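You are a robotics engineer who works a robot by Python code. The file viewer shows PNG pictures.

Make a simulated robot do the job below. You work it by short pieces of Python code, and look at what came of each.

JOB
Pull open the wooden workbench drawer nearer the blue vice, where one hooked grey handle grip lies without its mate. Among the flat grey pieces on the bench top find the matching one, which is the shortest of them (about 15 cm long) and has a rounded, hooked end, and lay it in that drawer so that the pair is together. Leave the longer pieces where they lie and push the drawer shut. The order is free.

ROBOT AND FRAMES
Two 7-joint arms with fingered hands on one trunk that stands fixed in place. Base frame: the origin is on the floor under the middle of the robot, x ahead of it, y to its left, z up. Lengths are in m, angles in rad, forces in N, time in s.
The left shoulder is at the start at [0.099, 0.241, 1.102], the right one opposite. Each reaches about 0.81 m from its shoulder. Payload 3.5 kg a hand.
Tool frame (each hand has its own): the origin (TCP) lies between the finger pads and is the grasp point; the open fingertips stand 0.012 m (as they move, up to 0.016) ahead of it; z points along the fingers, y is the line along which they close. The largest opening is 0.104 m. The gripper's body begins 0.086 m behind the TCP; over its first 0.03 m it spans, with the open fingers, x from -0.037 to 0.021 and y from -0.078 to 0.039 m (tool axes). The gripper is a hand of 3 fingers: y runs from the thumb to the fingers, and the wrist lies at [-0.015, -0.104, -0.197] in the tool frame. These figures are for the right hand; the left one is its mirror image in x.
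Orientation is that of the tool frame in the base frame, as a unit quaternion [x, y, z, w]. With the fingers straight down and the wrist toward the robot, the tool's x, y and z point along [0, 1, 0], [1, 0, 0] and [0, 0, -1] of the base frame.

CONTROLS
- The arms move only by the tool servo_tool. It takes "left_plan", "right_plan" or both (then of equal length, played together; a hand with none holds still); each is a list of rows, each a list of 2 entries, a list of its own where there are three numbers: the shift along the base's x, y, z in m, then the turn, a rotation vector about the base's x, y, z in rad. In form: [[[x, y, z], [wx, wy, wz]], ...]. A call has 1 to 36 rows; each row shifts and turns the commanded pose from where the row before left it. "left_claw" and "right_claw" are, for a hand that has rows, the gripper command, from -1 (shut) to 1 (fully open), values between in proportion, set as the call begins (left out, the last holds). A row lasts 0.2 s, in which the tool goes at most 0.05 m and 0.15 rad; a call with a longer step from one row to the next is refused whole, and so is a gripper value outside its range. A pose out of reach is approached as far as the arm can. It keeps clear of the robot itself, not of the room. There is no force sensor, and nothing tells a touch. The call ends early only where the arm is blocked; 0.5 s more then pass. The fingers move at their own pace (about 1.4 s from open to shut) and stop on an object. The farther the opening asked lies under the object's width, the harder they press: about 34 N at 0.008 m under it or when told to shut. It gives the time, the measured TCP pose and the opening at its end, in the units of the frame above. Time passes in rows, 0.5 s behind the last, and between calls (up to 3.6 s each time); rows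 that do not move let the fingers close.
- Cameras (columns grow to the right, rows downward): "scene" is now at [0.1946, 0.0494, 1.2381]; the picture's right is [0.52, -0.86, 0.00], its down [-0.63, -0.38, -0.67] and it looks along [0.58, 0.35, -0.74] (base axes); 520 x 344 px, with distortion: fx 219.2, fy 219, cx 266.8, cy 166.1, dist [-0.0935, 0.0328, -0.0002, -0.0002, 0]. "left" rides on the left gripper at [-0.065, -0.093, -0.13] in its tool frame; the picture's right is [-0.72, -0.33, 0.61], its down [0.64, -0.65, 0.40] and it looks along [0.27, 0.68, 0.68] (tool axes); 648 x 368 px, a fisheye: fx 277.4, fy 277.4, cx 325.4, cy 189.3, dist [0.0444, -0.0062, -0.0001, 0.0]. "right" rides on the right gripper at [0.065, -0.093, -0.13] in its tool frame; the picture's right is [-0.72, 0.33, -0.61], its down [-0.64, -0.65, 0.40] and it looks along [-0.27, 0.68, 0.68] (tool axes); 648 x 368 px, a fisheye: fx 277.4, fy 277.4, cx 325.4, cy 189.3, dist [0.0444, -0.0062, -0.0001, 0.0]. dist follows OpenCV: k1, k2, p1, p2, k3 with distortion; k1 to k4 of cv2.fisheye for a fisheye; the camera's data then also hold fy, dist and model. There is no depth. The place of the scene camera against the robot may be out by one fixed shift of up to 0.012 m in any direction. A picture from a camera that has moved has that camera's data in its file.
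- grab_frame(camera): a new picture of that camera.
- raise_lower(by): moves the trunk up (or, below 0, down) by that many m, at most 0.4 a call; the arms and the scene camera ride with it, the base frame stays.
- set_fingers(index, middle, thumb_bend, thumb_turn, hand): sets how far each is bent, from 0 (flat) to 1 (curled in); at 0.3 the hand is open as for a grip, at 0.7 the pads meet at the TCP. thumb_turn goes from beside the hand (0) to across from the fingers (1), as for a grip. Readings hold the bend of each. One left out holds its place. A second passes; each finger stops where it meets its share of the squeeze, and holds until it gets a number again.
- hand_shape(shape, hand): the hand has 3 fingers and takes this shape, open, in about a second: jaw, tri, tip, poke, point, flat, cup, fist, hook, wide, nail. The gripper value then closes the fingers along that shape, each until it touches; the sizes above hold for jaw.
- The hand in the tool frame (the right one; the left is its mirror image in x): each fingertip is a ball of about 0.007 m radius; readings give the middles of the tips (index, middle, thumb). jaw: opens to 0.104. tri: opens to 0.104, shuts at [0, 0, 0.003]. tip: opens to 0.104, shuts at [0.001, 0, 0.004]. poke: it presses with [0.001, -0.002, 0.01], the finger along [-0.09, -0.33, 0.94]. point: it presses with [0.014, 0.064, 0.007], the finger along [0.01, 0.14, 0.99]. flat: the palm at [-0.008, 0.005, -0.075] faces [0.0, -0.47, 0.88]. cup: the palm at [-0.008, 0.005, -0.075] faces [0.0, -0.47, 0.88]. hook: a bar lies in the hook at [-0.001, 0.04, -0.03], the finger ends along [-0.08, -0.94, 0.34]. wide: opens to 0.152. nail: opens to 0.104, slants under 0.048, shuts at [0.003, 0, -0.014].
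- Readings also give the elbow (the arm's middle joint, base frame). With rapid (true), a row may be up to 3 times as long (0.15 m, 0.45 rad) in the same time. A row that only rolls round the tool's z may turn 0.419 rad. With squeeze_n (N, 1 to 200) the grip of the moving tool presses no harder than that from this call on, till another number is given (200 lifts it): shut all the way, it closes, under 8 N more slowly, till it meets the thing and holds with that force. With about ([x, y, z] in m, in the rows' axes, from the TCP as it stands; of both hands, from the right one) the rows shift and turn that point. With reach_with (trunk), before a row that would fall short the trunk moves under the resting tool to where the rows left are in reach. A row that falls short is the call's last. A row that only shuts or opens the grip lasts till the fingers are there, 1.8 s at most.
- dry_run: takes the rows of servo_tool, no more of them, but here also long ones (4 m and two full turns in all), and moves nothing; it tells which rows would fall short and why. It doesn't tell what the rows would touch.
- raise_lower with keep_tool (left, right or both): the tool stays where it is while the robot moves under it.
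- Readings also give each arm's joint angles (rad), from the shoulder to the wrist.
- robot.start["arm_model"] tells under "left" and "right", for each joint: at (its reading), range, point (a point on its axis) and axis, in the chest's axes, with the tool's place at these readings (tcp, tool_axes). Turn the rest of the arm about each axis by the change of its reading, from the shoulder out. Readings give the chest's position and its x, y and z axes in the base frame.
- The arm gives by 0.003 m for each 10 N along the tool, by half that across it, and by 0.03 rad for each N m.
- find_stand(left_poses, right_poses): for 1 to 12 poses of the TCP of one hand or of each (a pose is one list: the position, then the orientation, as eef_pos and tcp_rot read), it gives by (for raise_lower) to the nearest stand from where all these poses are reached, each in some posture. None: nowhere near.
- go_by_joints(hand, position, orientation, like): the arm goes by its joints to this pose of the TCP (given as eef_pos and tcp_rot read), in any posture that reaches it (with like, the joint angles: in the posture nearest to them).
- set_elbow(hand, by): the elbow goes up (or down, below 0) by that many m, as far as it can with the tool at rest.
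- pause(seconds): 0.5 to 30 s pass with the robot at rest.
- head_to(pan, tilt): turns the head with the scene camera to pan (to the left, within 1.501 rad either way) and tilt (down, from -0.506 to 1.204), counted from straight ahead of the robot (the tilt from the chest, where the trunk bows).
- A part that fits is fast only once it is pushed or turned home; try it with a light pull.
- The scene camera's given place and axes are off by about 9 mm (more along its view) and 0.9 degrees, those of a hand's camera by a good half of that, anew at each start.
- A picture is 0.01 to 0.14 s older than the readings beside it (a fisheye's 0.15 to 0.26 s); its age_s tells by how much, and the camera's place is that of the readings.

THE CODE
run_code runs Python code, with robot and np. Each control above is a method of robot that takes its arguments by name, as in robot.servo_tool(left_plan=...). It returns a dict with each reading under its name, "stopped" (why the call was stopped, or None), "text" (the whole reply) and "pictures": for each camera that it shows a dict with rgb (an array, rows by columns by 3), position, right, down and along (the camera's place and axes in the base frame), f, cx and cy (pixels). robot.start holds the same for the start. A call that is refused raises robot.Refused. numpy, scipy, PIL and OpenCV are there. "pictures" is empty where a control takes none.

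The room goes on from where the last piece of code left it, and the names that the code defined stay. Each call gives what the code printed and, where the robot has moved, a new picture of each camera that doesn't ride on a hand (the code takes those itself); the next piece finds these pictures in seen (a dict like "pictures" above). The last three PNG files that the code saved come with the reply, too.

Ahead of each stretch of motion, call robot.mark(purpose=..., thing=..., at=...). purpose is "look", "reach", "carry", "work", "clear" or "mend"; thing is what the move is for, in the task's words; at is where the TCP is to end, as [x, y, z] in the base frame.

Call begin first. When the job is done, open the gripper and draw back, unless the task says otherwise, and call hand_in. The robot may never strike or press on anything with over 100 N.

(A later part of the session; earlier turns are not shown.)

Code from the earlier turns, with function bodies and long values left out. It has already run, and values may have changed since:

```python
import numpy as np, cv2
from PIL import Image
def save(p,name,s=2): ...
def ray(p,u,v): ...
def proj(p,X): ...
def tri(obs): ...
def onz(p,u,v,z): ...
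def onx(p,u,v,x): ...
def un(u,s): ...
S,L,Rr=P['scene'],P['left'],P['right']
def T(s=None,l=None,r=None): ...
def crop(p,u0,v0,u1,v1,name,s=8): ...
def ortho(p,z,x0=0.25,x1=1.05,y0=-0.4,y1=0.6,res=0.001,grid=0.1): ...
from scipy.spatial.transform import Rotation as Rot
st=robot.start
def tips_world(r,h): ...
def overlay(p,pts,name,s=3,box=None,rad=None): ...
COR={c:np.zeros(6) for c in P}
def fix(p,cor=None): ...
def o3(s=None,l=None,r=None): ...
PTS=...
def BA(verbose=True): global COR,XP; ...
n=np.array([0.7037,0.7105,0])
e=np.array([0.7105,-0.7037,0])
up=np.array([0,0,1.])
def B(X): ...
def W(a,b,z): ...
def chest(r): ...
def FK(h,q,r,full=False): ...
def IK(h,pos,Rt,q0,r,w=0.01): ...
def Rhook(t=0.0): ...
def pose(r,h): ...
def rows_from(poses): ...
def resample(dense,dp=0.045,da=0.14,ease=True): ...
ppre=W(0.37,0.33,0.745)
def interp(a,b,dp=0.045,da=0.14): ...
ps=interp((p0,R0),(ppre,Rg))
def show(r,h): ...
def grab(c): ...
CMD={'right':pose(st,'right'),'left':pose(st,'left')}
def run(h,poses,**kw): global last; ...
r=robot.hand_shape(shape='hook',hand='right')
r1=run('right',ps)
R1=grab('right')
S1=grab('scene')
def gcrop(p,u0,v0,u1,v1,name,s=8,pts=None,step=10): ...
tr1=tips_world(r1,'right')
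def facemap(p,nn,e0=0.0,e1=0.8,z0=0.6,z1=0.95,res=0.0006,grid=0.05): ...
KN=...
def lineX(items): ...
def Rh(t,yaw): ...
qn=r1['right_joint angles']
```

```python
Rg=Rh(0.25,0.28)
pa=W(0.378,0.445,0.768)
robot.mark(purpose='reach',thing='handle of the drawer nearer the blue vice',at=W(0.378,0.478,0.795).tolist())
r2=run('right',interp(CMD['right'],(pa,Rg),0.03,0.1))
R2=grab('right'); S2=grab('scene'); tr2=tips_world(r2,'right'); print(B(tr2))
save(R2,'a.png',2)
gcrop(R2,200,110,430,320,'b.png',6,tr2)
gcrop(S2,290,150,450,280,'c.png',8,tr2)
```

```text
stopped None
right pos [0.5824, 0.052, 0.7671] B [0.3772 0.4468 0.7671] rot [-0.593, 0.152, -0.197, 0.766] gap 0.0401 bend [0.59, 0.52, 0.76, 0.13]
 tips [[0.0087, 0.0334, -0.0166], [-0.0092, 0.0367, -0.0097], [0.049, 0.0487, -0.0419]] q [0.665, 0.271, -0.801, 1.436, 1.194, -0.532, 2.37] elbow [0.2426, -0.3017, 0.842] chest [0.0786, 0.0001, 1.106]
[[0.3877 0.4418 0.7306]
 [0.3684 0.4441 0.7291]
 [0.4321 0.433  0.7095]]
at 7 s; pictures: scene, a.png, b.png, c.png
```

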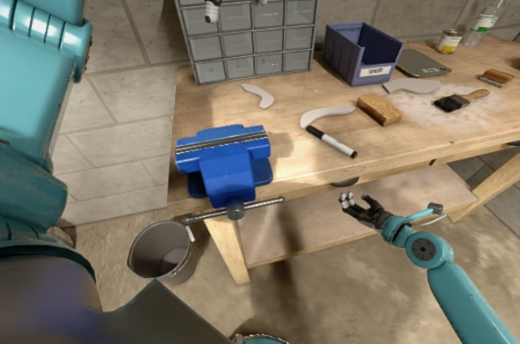

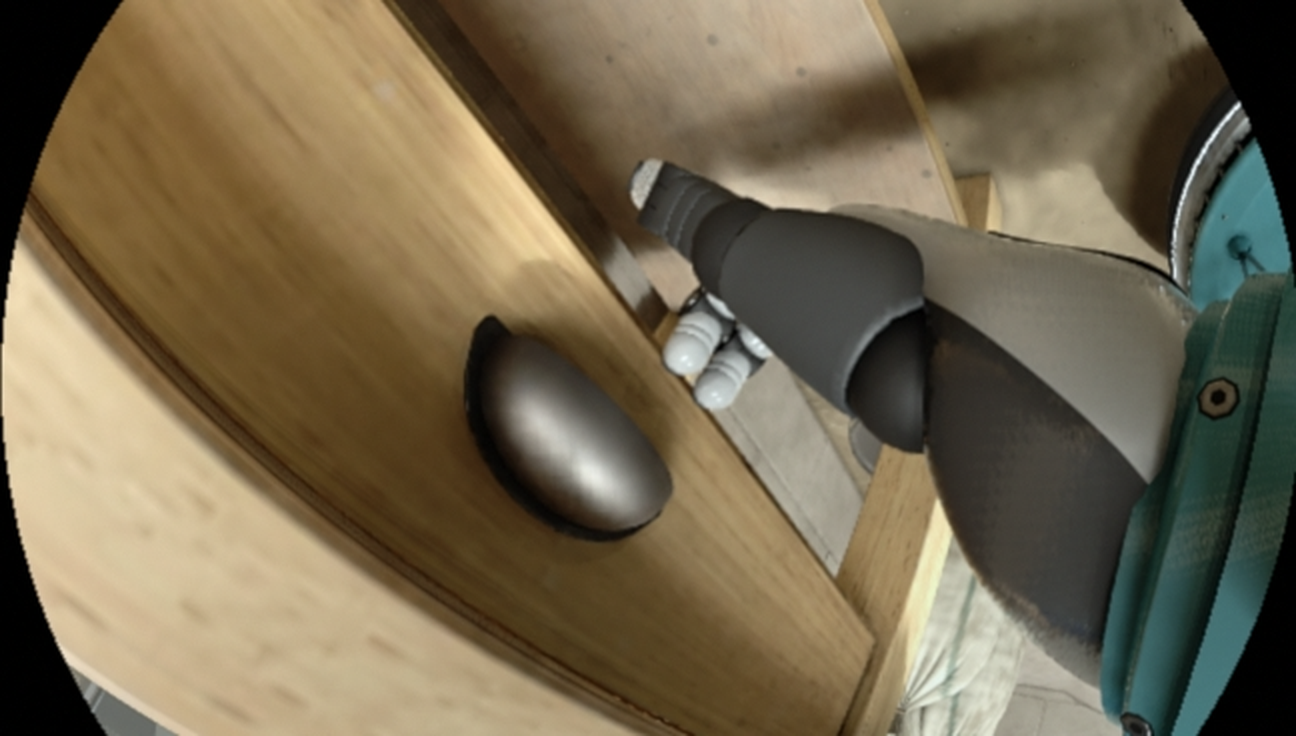

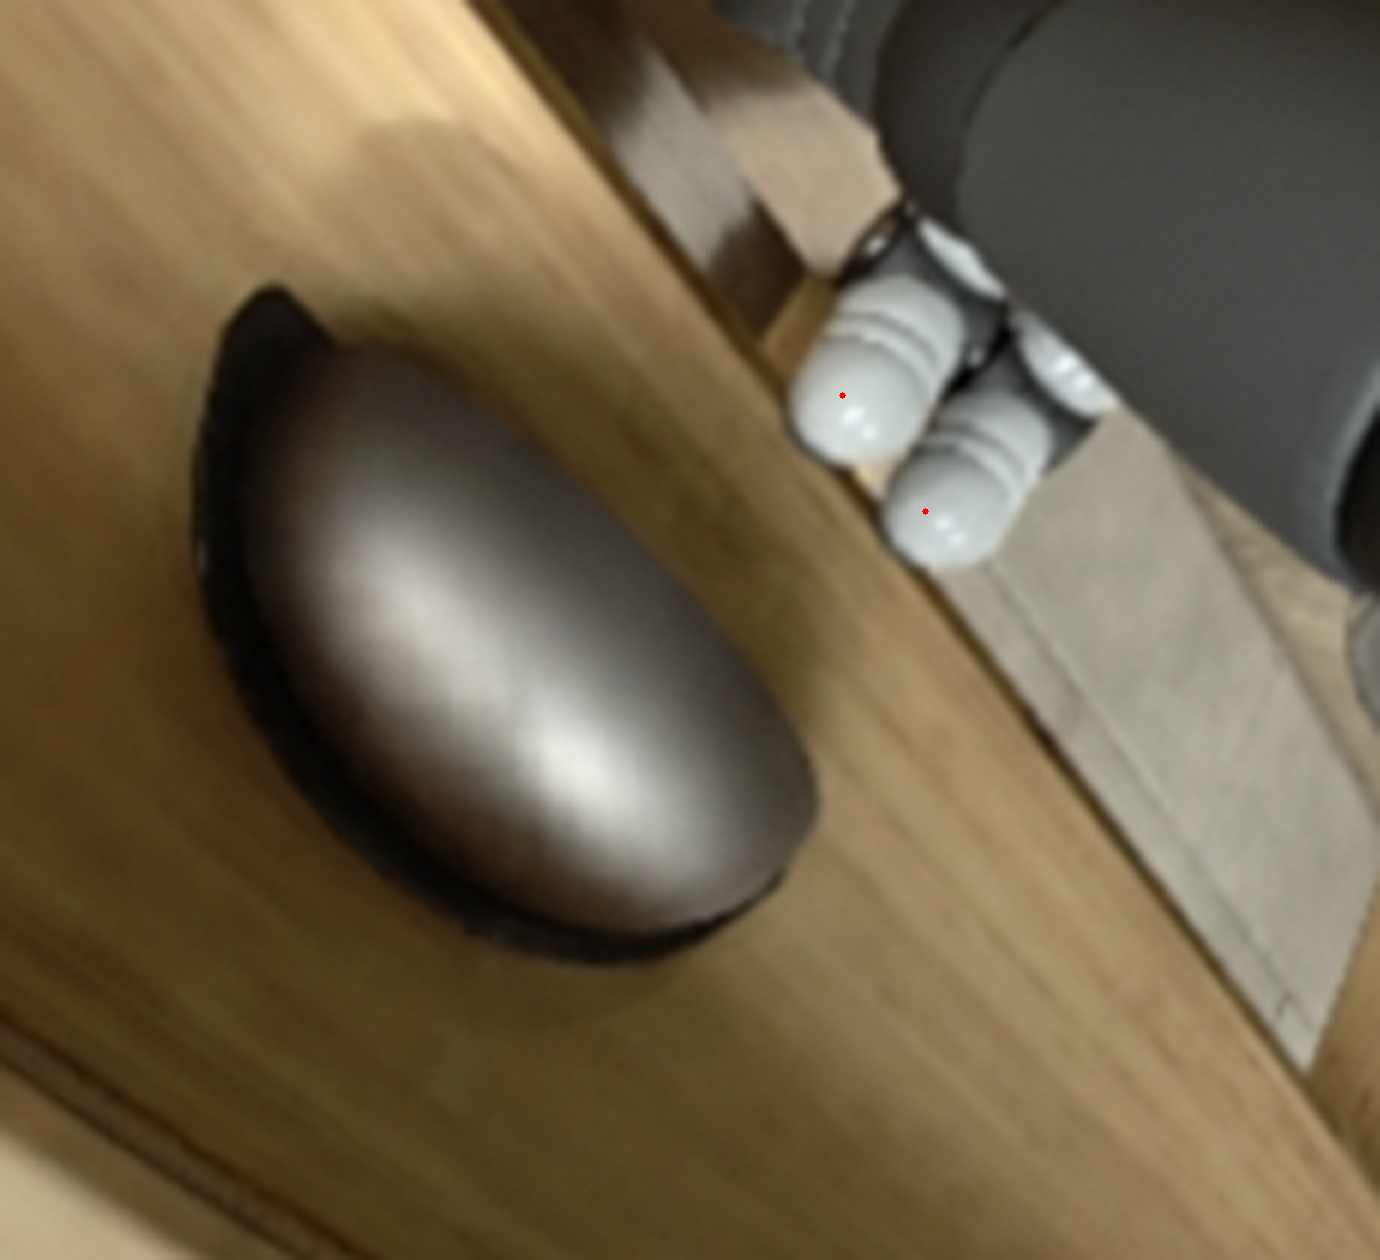

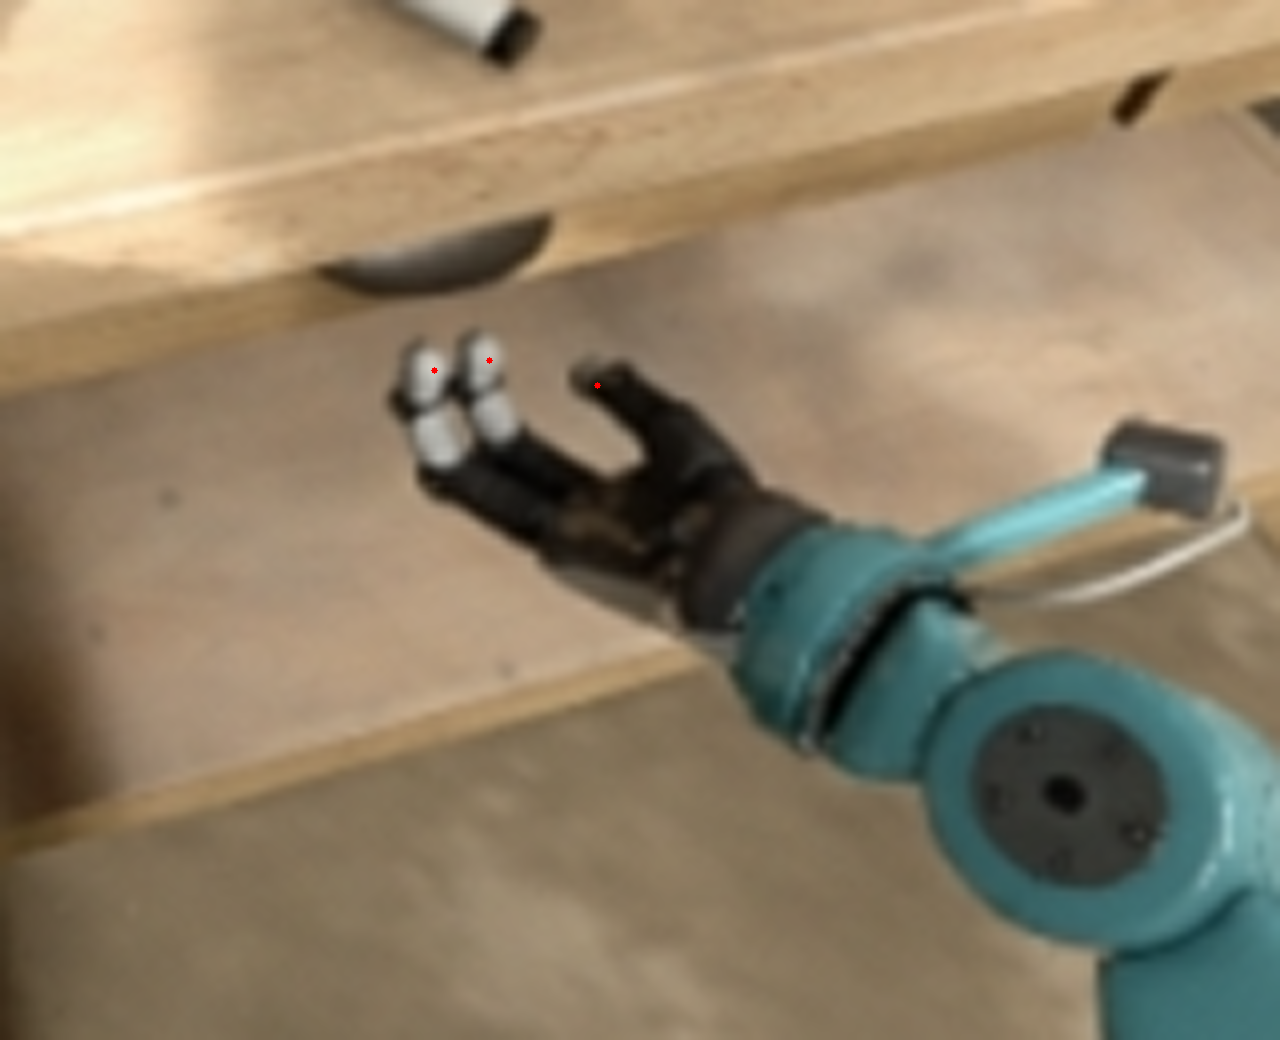

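```python
KN+=[(S2,tr2[0],290+un(483,8),150+un(358,8)),(S2,tr2[1],290+un(426,8),150+un(369,8))]
PTS['cupR']=[(R1,170+un(166,6),130+un(530,6)),(R2,200+un(272,6),110+un(284,6))]
PTS['drleft']=[(R1,un(833,2),un(679,2)),(R2,un(875,2),un(641,2))]
PTS['facespot']=[(R1,un(317,2),un(308,2)),(R2,un(385,2),un(90,2))]
PTS['shelfA']=[(S2,290+un(168,8),150+un(497,8)),(R2,un(712,2),un(40,2))]
del PTS['shelfA']
BA(False); print(COR)
for k in ['cupR','drleft','facespot','drcorner','spot1','knot']: print(k,B(XP[k]),[np.round(proj(fix(p),XP[k])[0]-[u,v],1).tolist() for p,u,v in PTS[k]])
print([np.round(proj(fix(p),X)[0]-[u,v],1).tolist() for p,X,u,v in KN])
print('lip',lineX([(S1,290+un(440,8),150+un(294,8)),(R1,170+un(400,6),130+un(678,6)),(R2,200+un(640,6),110+un(545,6)),(Rr,120+un(600,10),150+un(402,10))]))
print('lip hand only',lineX([(R1,170+un(400,6),130+un(678,6)),(R2,200+un(640,6),110+un(545,6))]))
print('drawer bottom',lineX([(S1,290+un(600,8),150+un(262,8)),(R1,170+un(500,6),130+un(498,6)),(R2,200+un(700,6),110+un(290,6))]))
a=facemap(R1,0.485,0.25,0.5,0.68,0.84,0.0003,0.02); b=facemap(R2,0.485,0.25,0.5,0.68,0.84,0.0003,0.02)
Image.fromarray(np.vstack([a,b])).save('a.png')
```

```text
{'scene': array([-0.0093,  0.0049,  0.0017, -0.0188, -0.0168,  0.0134]), 'left': array([-0.001 , -0.001 ,  0.0017, -0.0019, -0.0001,  0.0015]), 'right': array([ 0.0032,  0.0057,  0.0044, -0.0073,  0.0001, -0.0083])}
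cupR [0.4302 0.4812 0.7507] [[0.1, 1.6], [0.0, -0.5]]
drleft [0.0765 0.4759 0.7128] [[0.0, -0.2], [-0.0, 0.2]]
facespot [0.5077 0.4877 0.7243] [[0.7, 1.6], [-0.2, -0.6]]
drcorner [0.7098 0.4924 0.7012] [[-2.7, 0.2], [-0.4, -0.2]]
spot1 [0.3854 0.7352 0.8812] [[-0.0, 0.2], [0.0, -0.1], [-0.0, -0.1]]
knot [0.6172 0.4307 0.8812] [[-0.0, -0.1], [-0.0, 0.1]]
[[0.5, 1.1], [0.7, -0.6], [-1.2, -1.3], [0.3, 4.1], [0.3, 2.4], [3.1, -2.1], [-0.2, 0.1], [-0.0, -0.8], [-0.2, -0.2], [-1.6, -0.2], [-3.3, 0.5], [0.4, -0.0], [0.7, 0.1], [0.4, -0.2], [0.7, -0.4]]
lip [0.4571 0.7505]
lip hand only [0.4632 0.7478]
drawer bottom [0.4826 0.7051]
at 7 s; pictures: a.png
```

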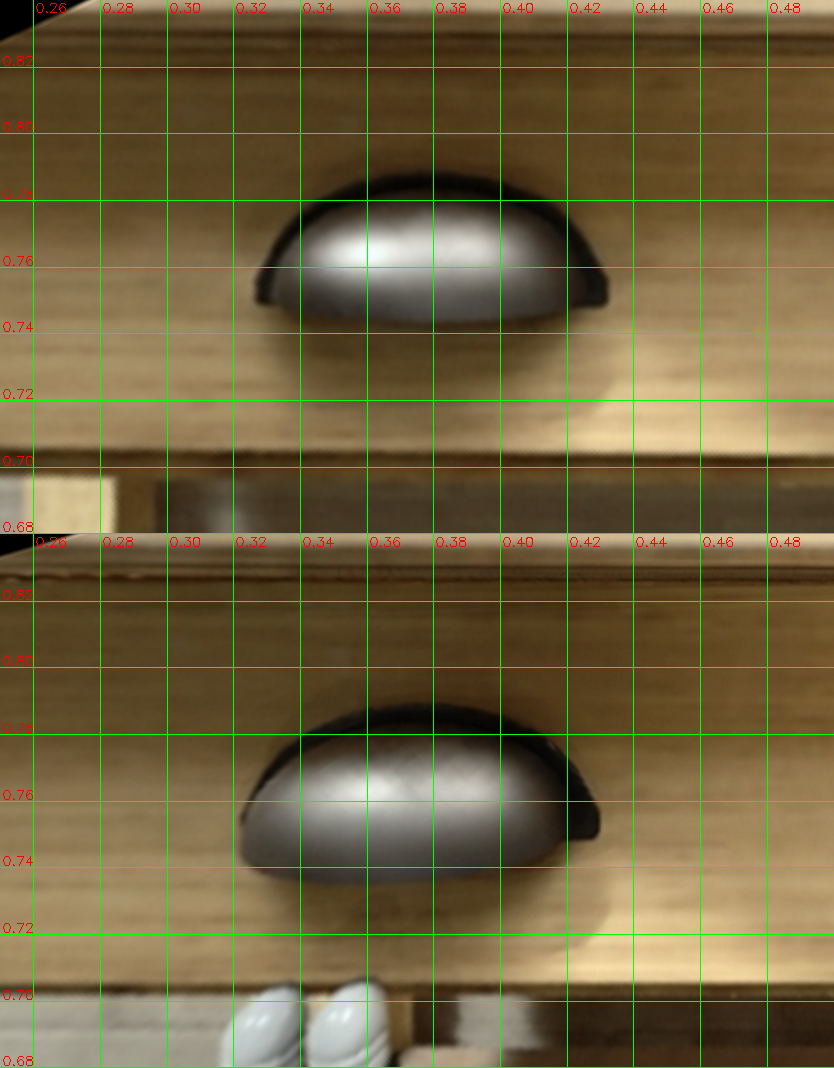

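```python
pa=CMD['right'][0]
wp=[pa,pa+n*0.018,pa+n*0.029+up*0.002,pa+n*0.0305+up*0.008,pa+n*0.0305+up*0.018,pa+n*0.0305+up*0.026,pa+n*0.0305+up*0.032]
r3=run('right',[(p,Rg) for p in wp])
R3=grab('right'); S3=grab('scene'); tr3=tips_world(r3,'right'); print(B(tr3))
gcrop(R3,240,90,470,300,'b.png',5,tr3)
gcrop(S3,290,150,450,280,'c.png',6,tr3)
```

```text
stopped None
right pos [0.605, 0.0722, 0.799] B [0.379 0.477 0.799] rot [-0.595, 0.153, -0.196, 0.764] gap 0.0401 bend [0.59, 0.52, 0.76, 0.13]
 tips [[0.0079, 0.0338, -0.0163], [-0.0092, 0.0367, -0.0097], [0.049, 0.0487, -0.0419]] q [0.745, 0.206, -0.785, 1.41, 1.108, -0.597, 2.475] elbow [0.2646, -0.2798, 0.8513] chest [0.0789, 0.0002, 1.106]
[[0.3887 0.472  0.7622]
 [0.3703 0.4741 0.761 ]
 [0.434  0.4629 0.7415]]
at 9 s; pictures: scene, b.png, c.png
```

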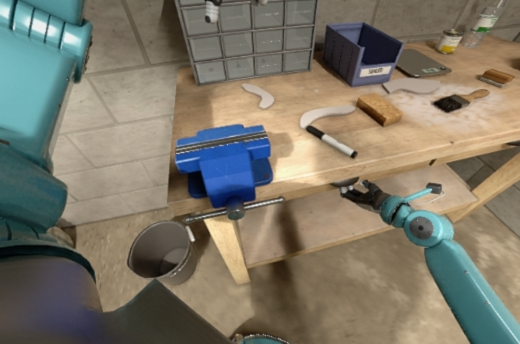

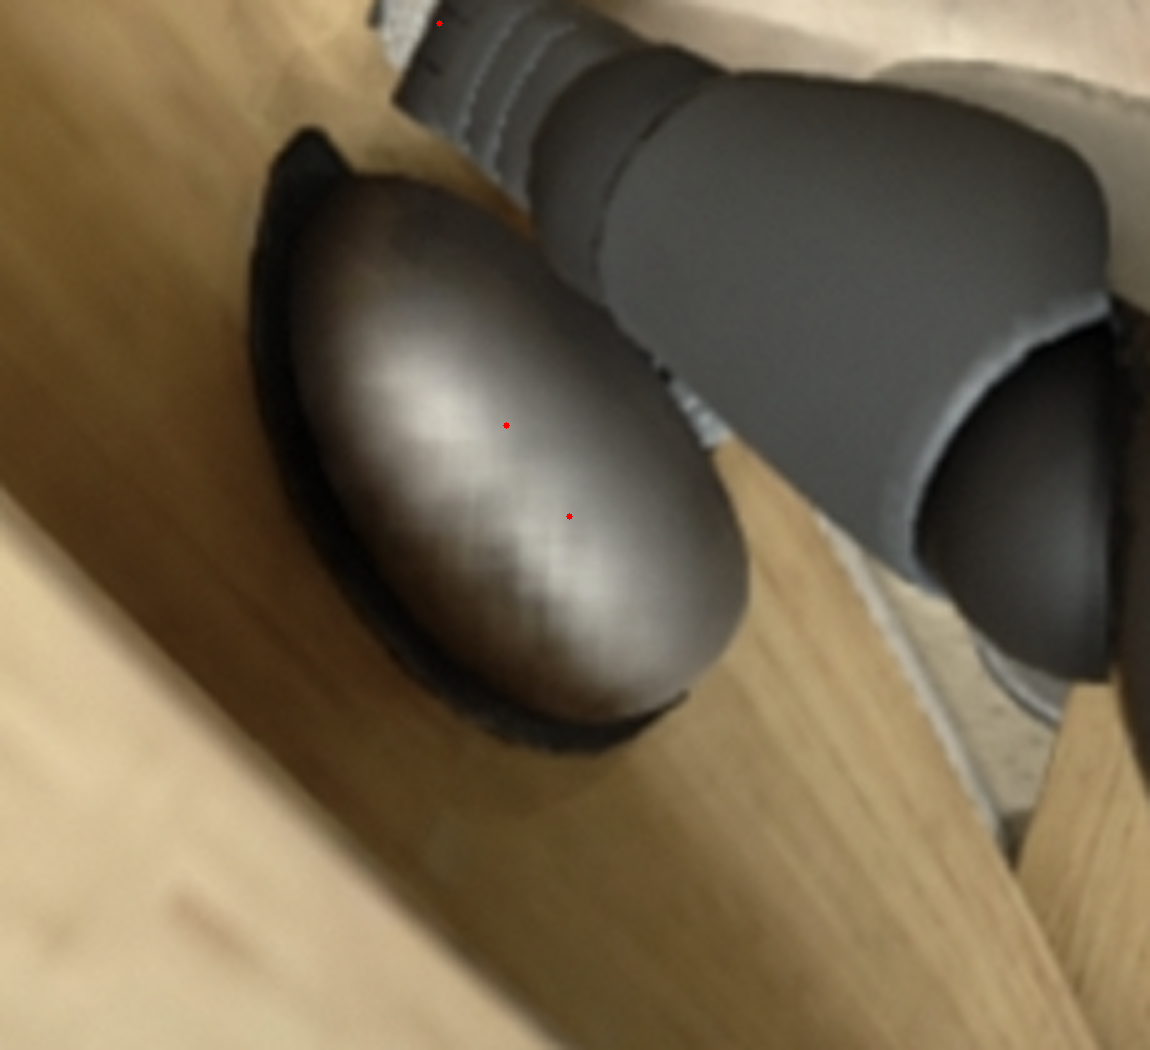

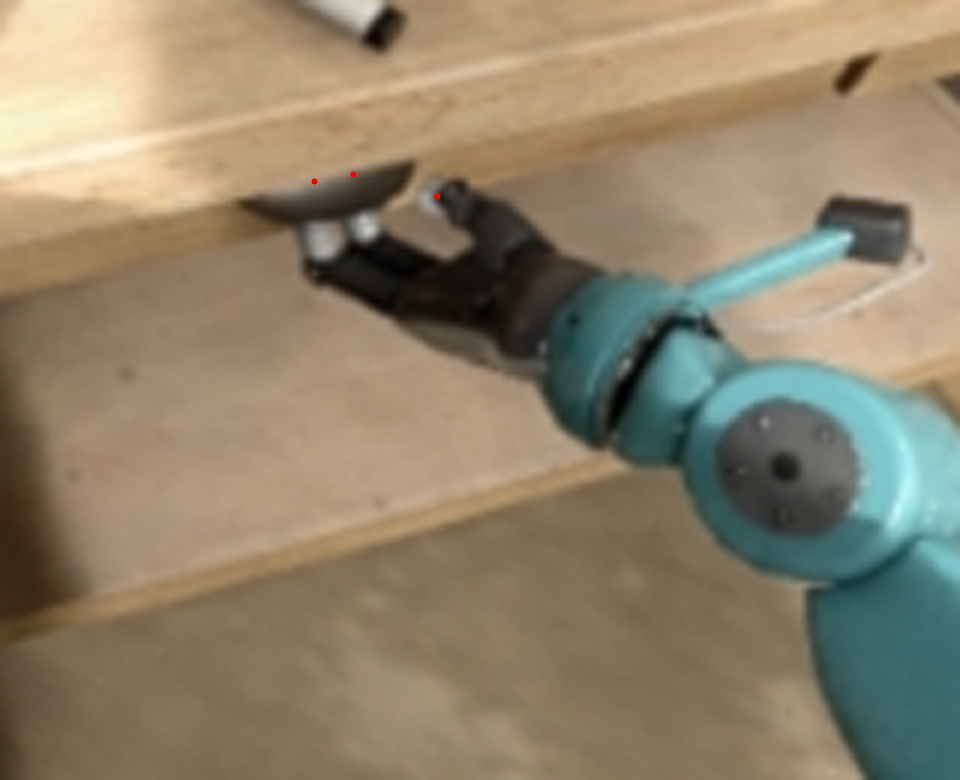

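```python
pts=np.array([W(ee,nn,z) for ee in(0.075,0.70) for nn in np.arange(0.483,0.22,-0.02) for z in(0.705,0.82)]+[W(ee,0.243,z) for ee in np.arange(0.075,0.7,0.03) for z in(0.705,0.82)])
gcrop(S3,0,0,520,344,'a.png',3,pts)
print(W(0.075,0.243,0.8))
pp=CMD['right'][0]
print(robot.dry_run(right_plan=rows_from([(pp,Rg),(pp-n*0.24,Rg),(pp-n*0.24-up*0.035,Rg)]))['text'])
```

```text
[0.2243 0.1199 0.8   ]
every row is in reach
right fingertips at the last pose, as now bent (base frame): [[0.439, -0.107, 0.726], [0.426, -0.093, 0.725], [0.465, -0.146, 0.705]]
at 9 s; pictures: scene, a.png
```

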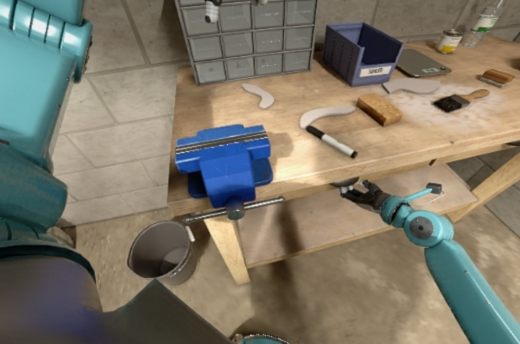

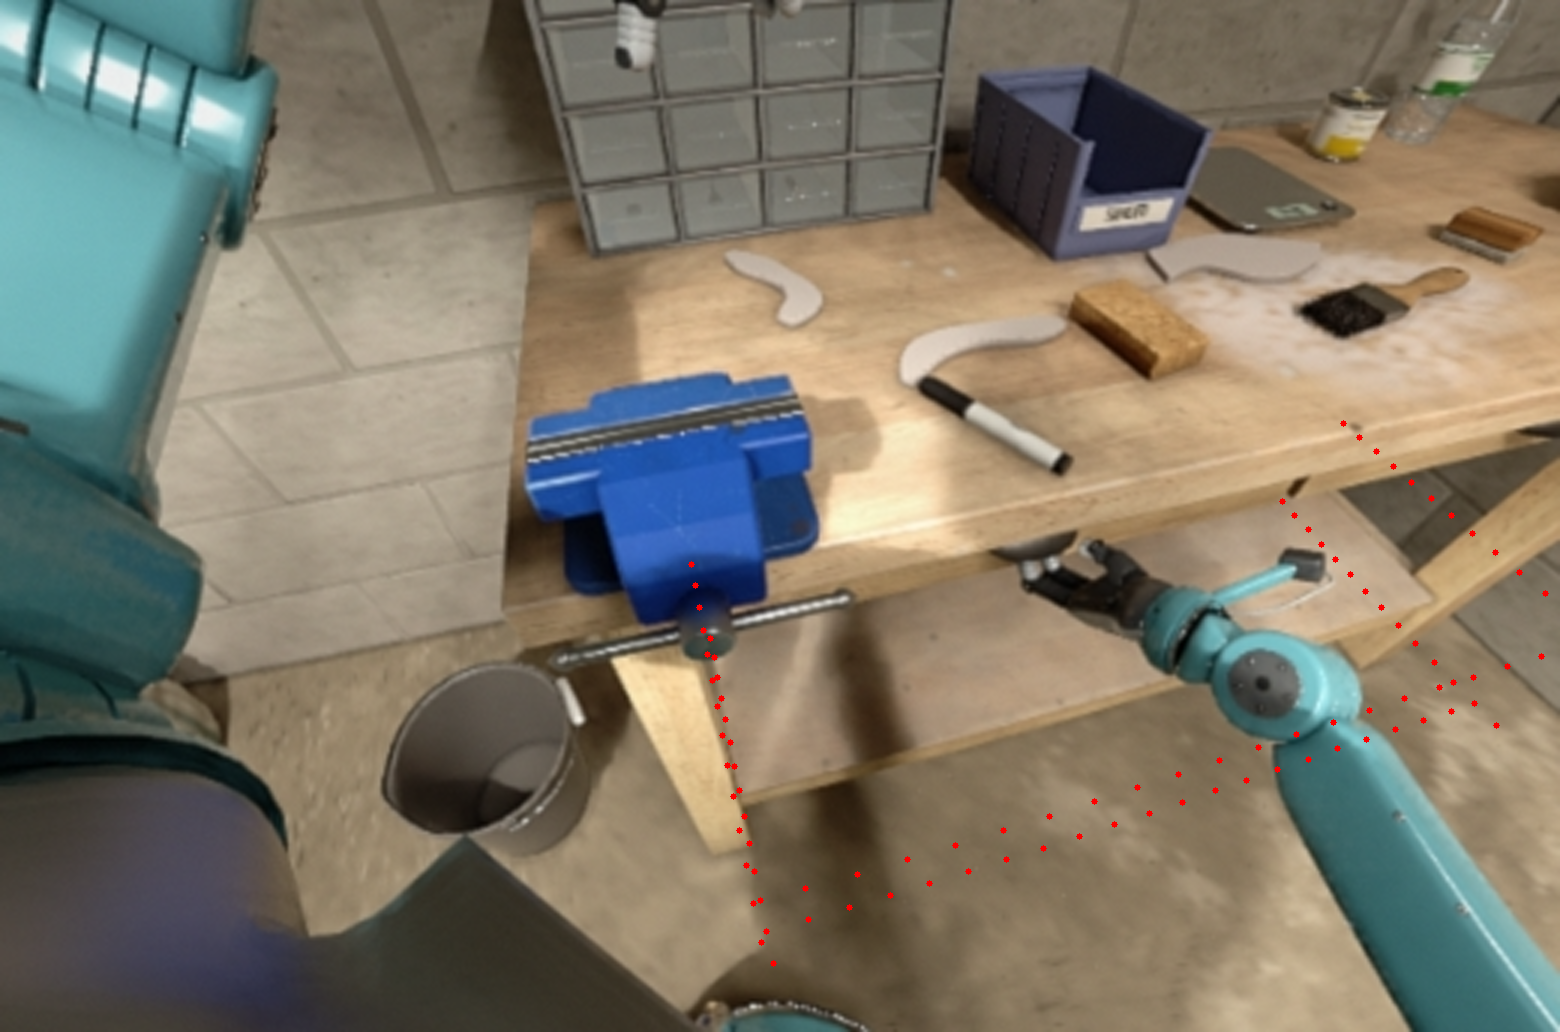

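```python
steps=[0.004,0.006,0.008,0.012,0.016,0.02,0.02,0.02,0.02,0.02,0.02,0.018,0.014,0.008,0.004]
d=np.concatenate([[0],np.cumsum(steps)]); print(d[-1])
robot.mark(purpose='work',thing='drawer nearer the blue vice: pull open',at=(pp-n*d[-1]).tolist())
r4=run('right',[(pp-n*x,Rg) for x in d])
R4=grab('right'); S4=grab('scene'); L4=grab('left'); tr4=tips_world(r4,'right'); print(B(tr4))
save(S4,'a.png',3); save(R4,'b.png',2); save(L4,'c.png',2)
```

```text
0.21
stopped None
right pos [0.4581, -0.0734, 0.7997] B [0.3771 0.2702 0.7997] rot [-0.588, 0.15, -0.199, 0.769] gap 0.0399 bend [0.6, 0.53, 0.76, 0.13]
 tips [[0.008, 0.0333, -0.0177], [-0.0092, 0.0367, -0.0097], [0.049, 0.0487, -0.0419]] q [0.278, 0.796, -0.667, 2.058, 1.244, -0.44, 2.473] elbow [0.1331, -0.4462, 0.8757] chest [0.0791, 0.0005, 1.1063]
[[0.3872 0.2644 0.7629]
 [0.3683 0.268  0.7617]
 [0.432  0.2571 0.7419]]
at 12 s; pictures: scene, a.png, b.png, c.png
```

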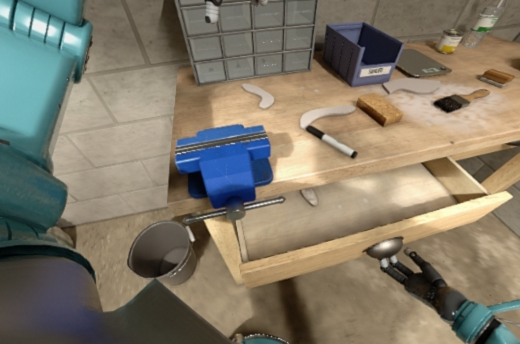

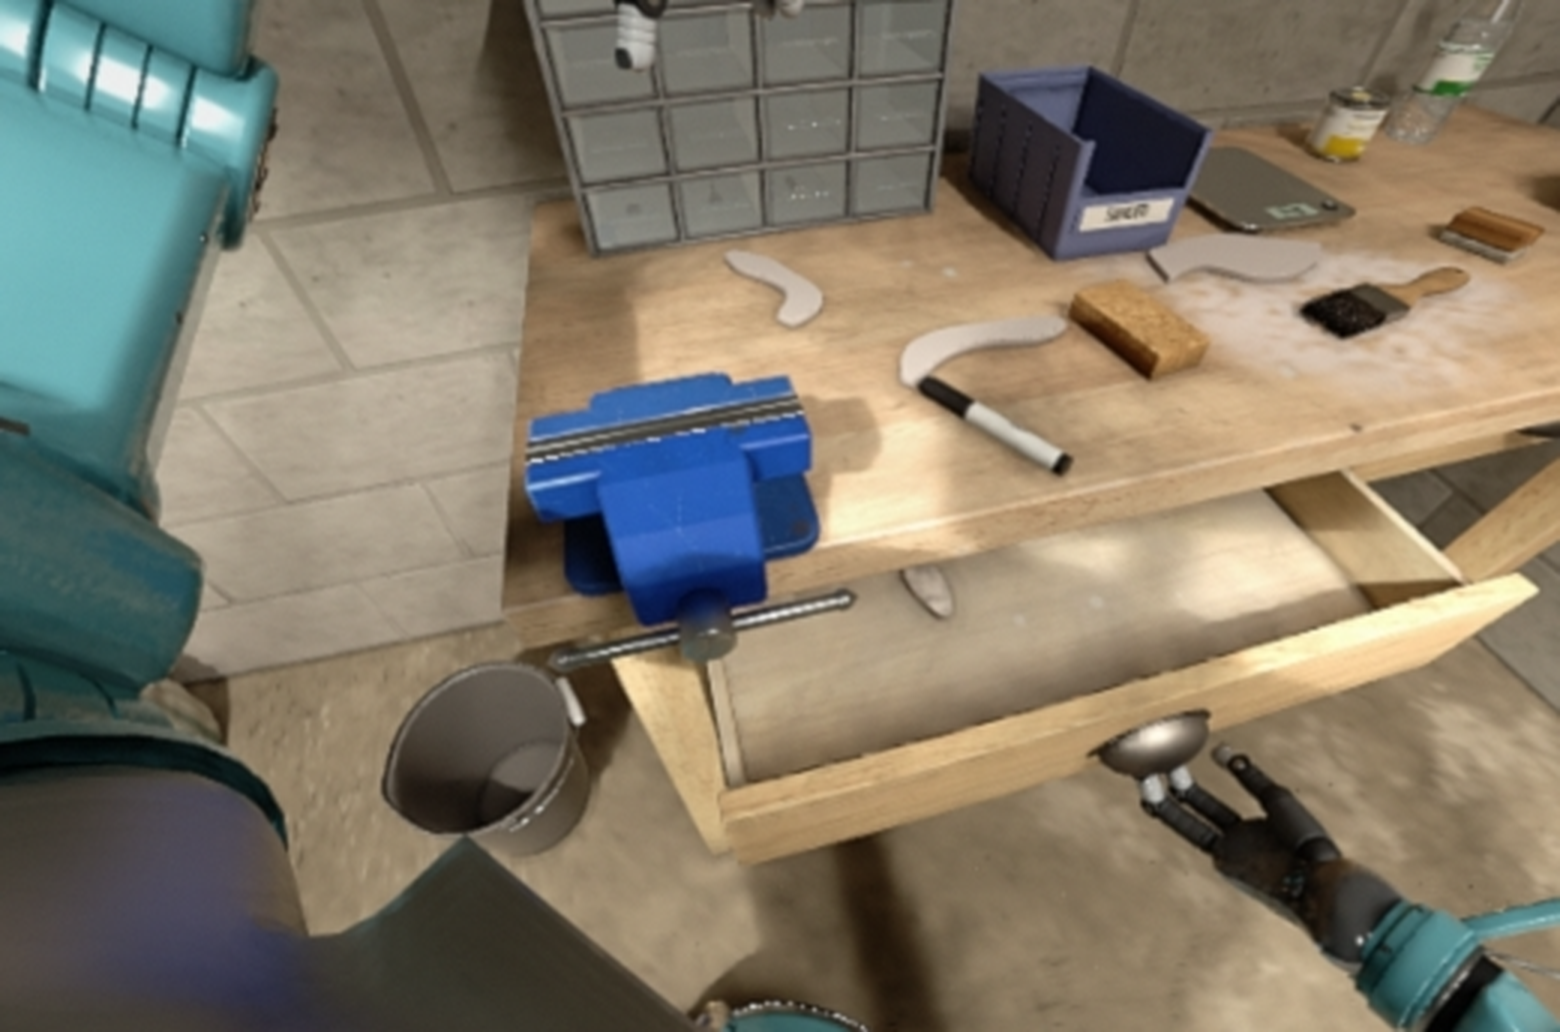

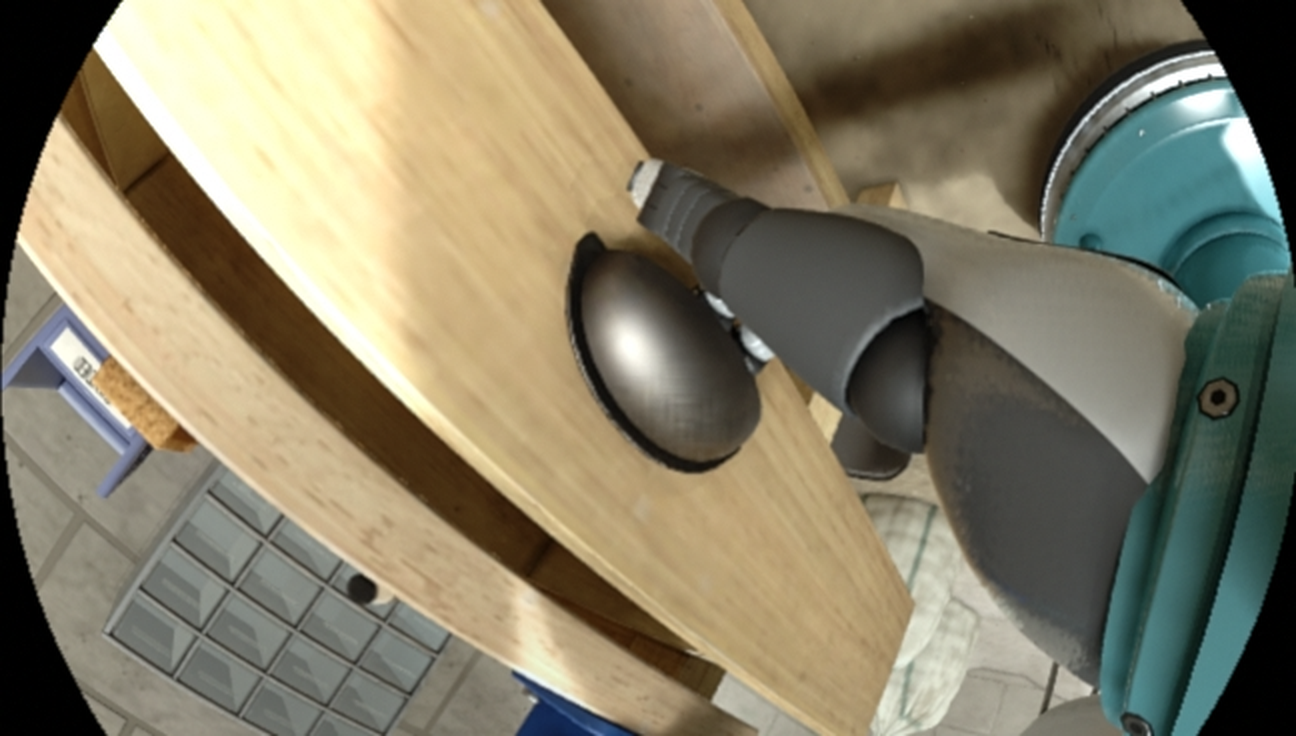

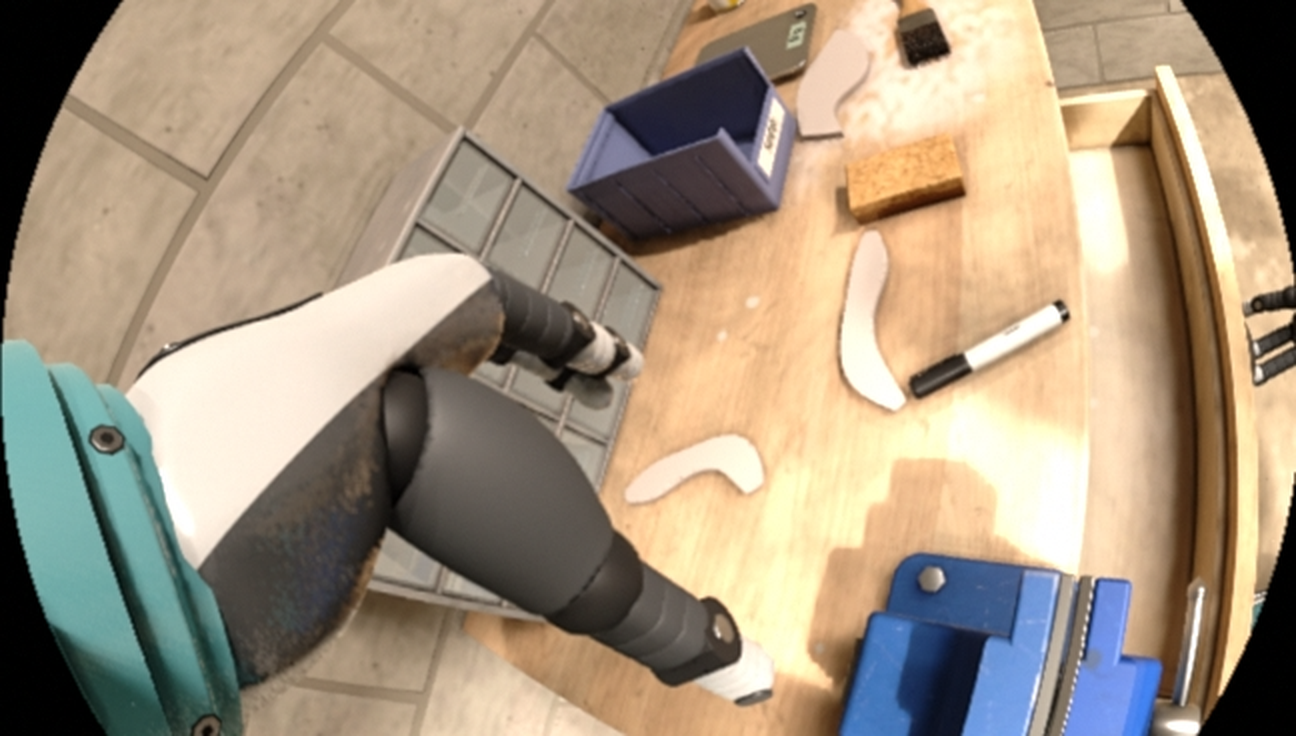

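```python
def bmap(p,z,e0=0.0,e1=0.8,n0=0.2,n1=0.6,res=0.0008,grid=0.05):
    es=np.arange(e0,e1,res); ns=np.arange(n1,n0,-res); N,E=np.meshgrid(ns,es,indexing='ij')
    pts=E.reshape(-1,1)*e+N.reshape(-1,1)*n+z*up
    uv=proj(fix(p),pts).astype(np.float32).reshape(N.shape+(2,))
    im=cv2.remap(p['rgb'],uv[...,0],uv[...,1],cv2.INTER_CUBIC).copy()
    for x in np.arange(np.ceil(n0/grid)*grid,n1,grid):
        r=int(round((n1-x)/res)); cv2.line(im,(0,r),(im.shape[1],r),(0,255,0),1); cv2.putText(im,'%.2f'%x,(2,r-2),0,0.45,(255,0,0),1)
    for y in np.arange(np.ceil(e0/grid)*grid,e1,grid):
        c=int(round((y-e0)/res)); cv2.line(im,(c,0),(c,im.shape[0]),(0,255,0),1); cv2.putText(im,'%.2f'%y,(c+2,12),0,0.45,(255,0,0),1)
    return im
PTS['drTR']=[(S4,un(1537,3),un(589,3)),(L4,un(1171,2),un(67,2))]
PTS['drFloorR']=[(S4,un(1375,3),un(610,3)),(L4,un(1150,2),un(143,2))]
print('drTR',B(tri([(fix(p),u,v) for p,u,v in PTS['drTR']])[0])); del PTS['drFloorR']
Image.fromarray(np.vstack([bmap(S4,0.72),bmap(L4,0.72)])).save('a.png')
Image.fromarray(np.vstack([bmap(S4,0.825),bmap(L4,0.825)])).save('b.png')
Image.fromarray(np.vstack([bmap(S4,0.886,-0.05,0.55,0.55,0.95,0.0006),bmap(L4,0.886,-0.05,0.55,0.55,0.95,0.0006)])).save('c.png')
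```

```text
drTR [0.6814 0.284  0.8326]
at 12 s; pictures: a.png, b.png, c.png
```

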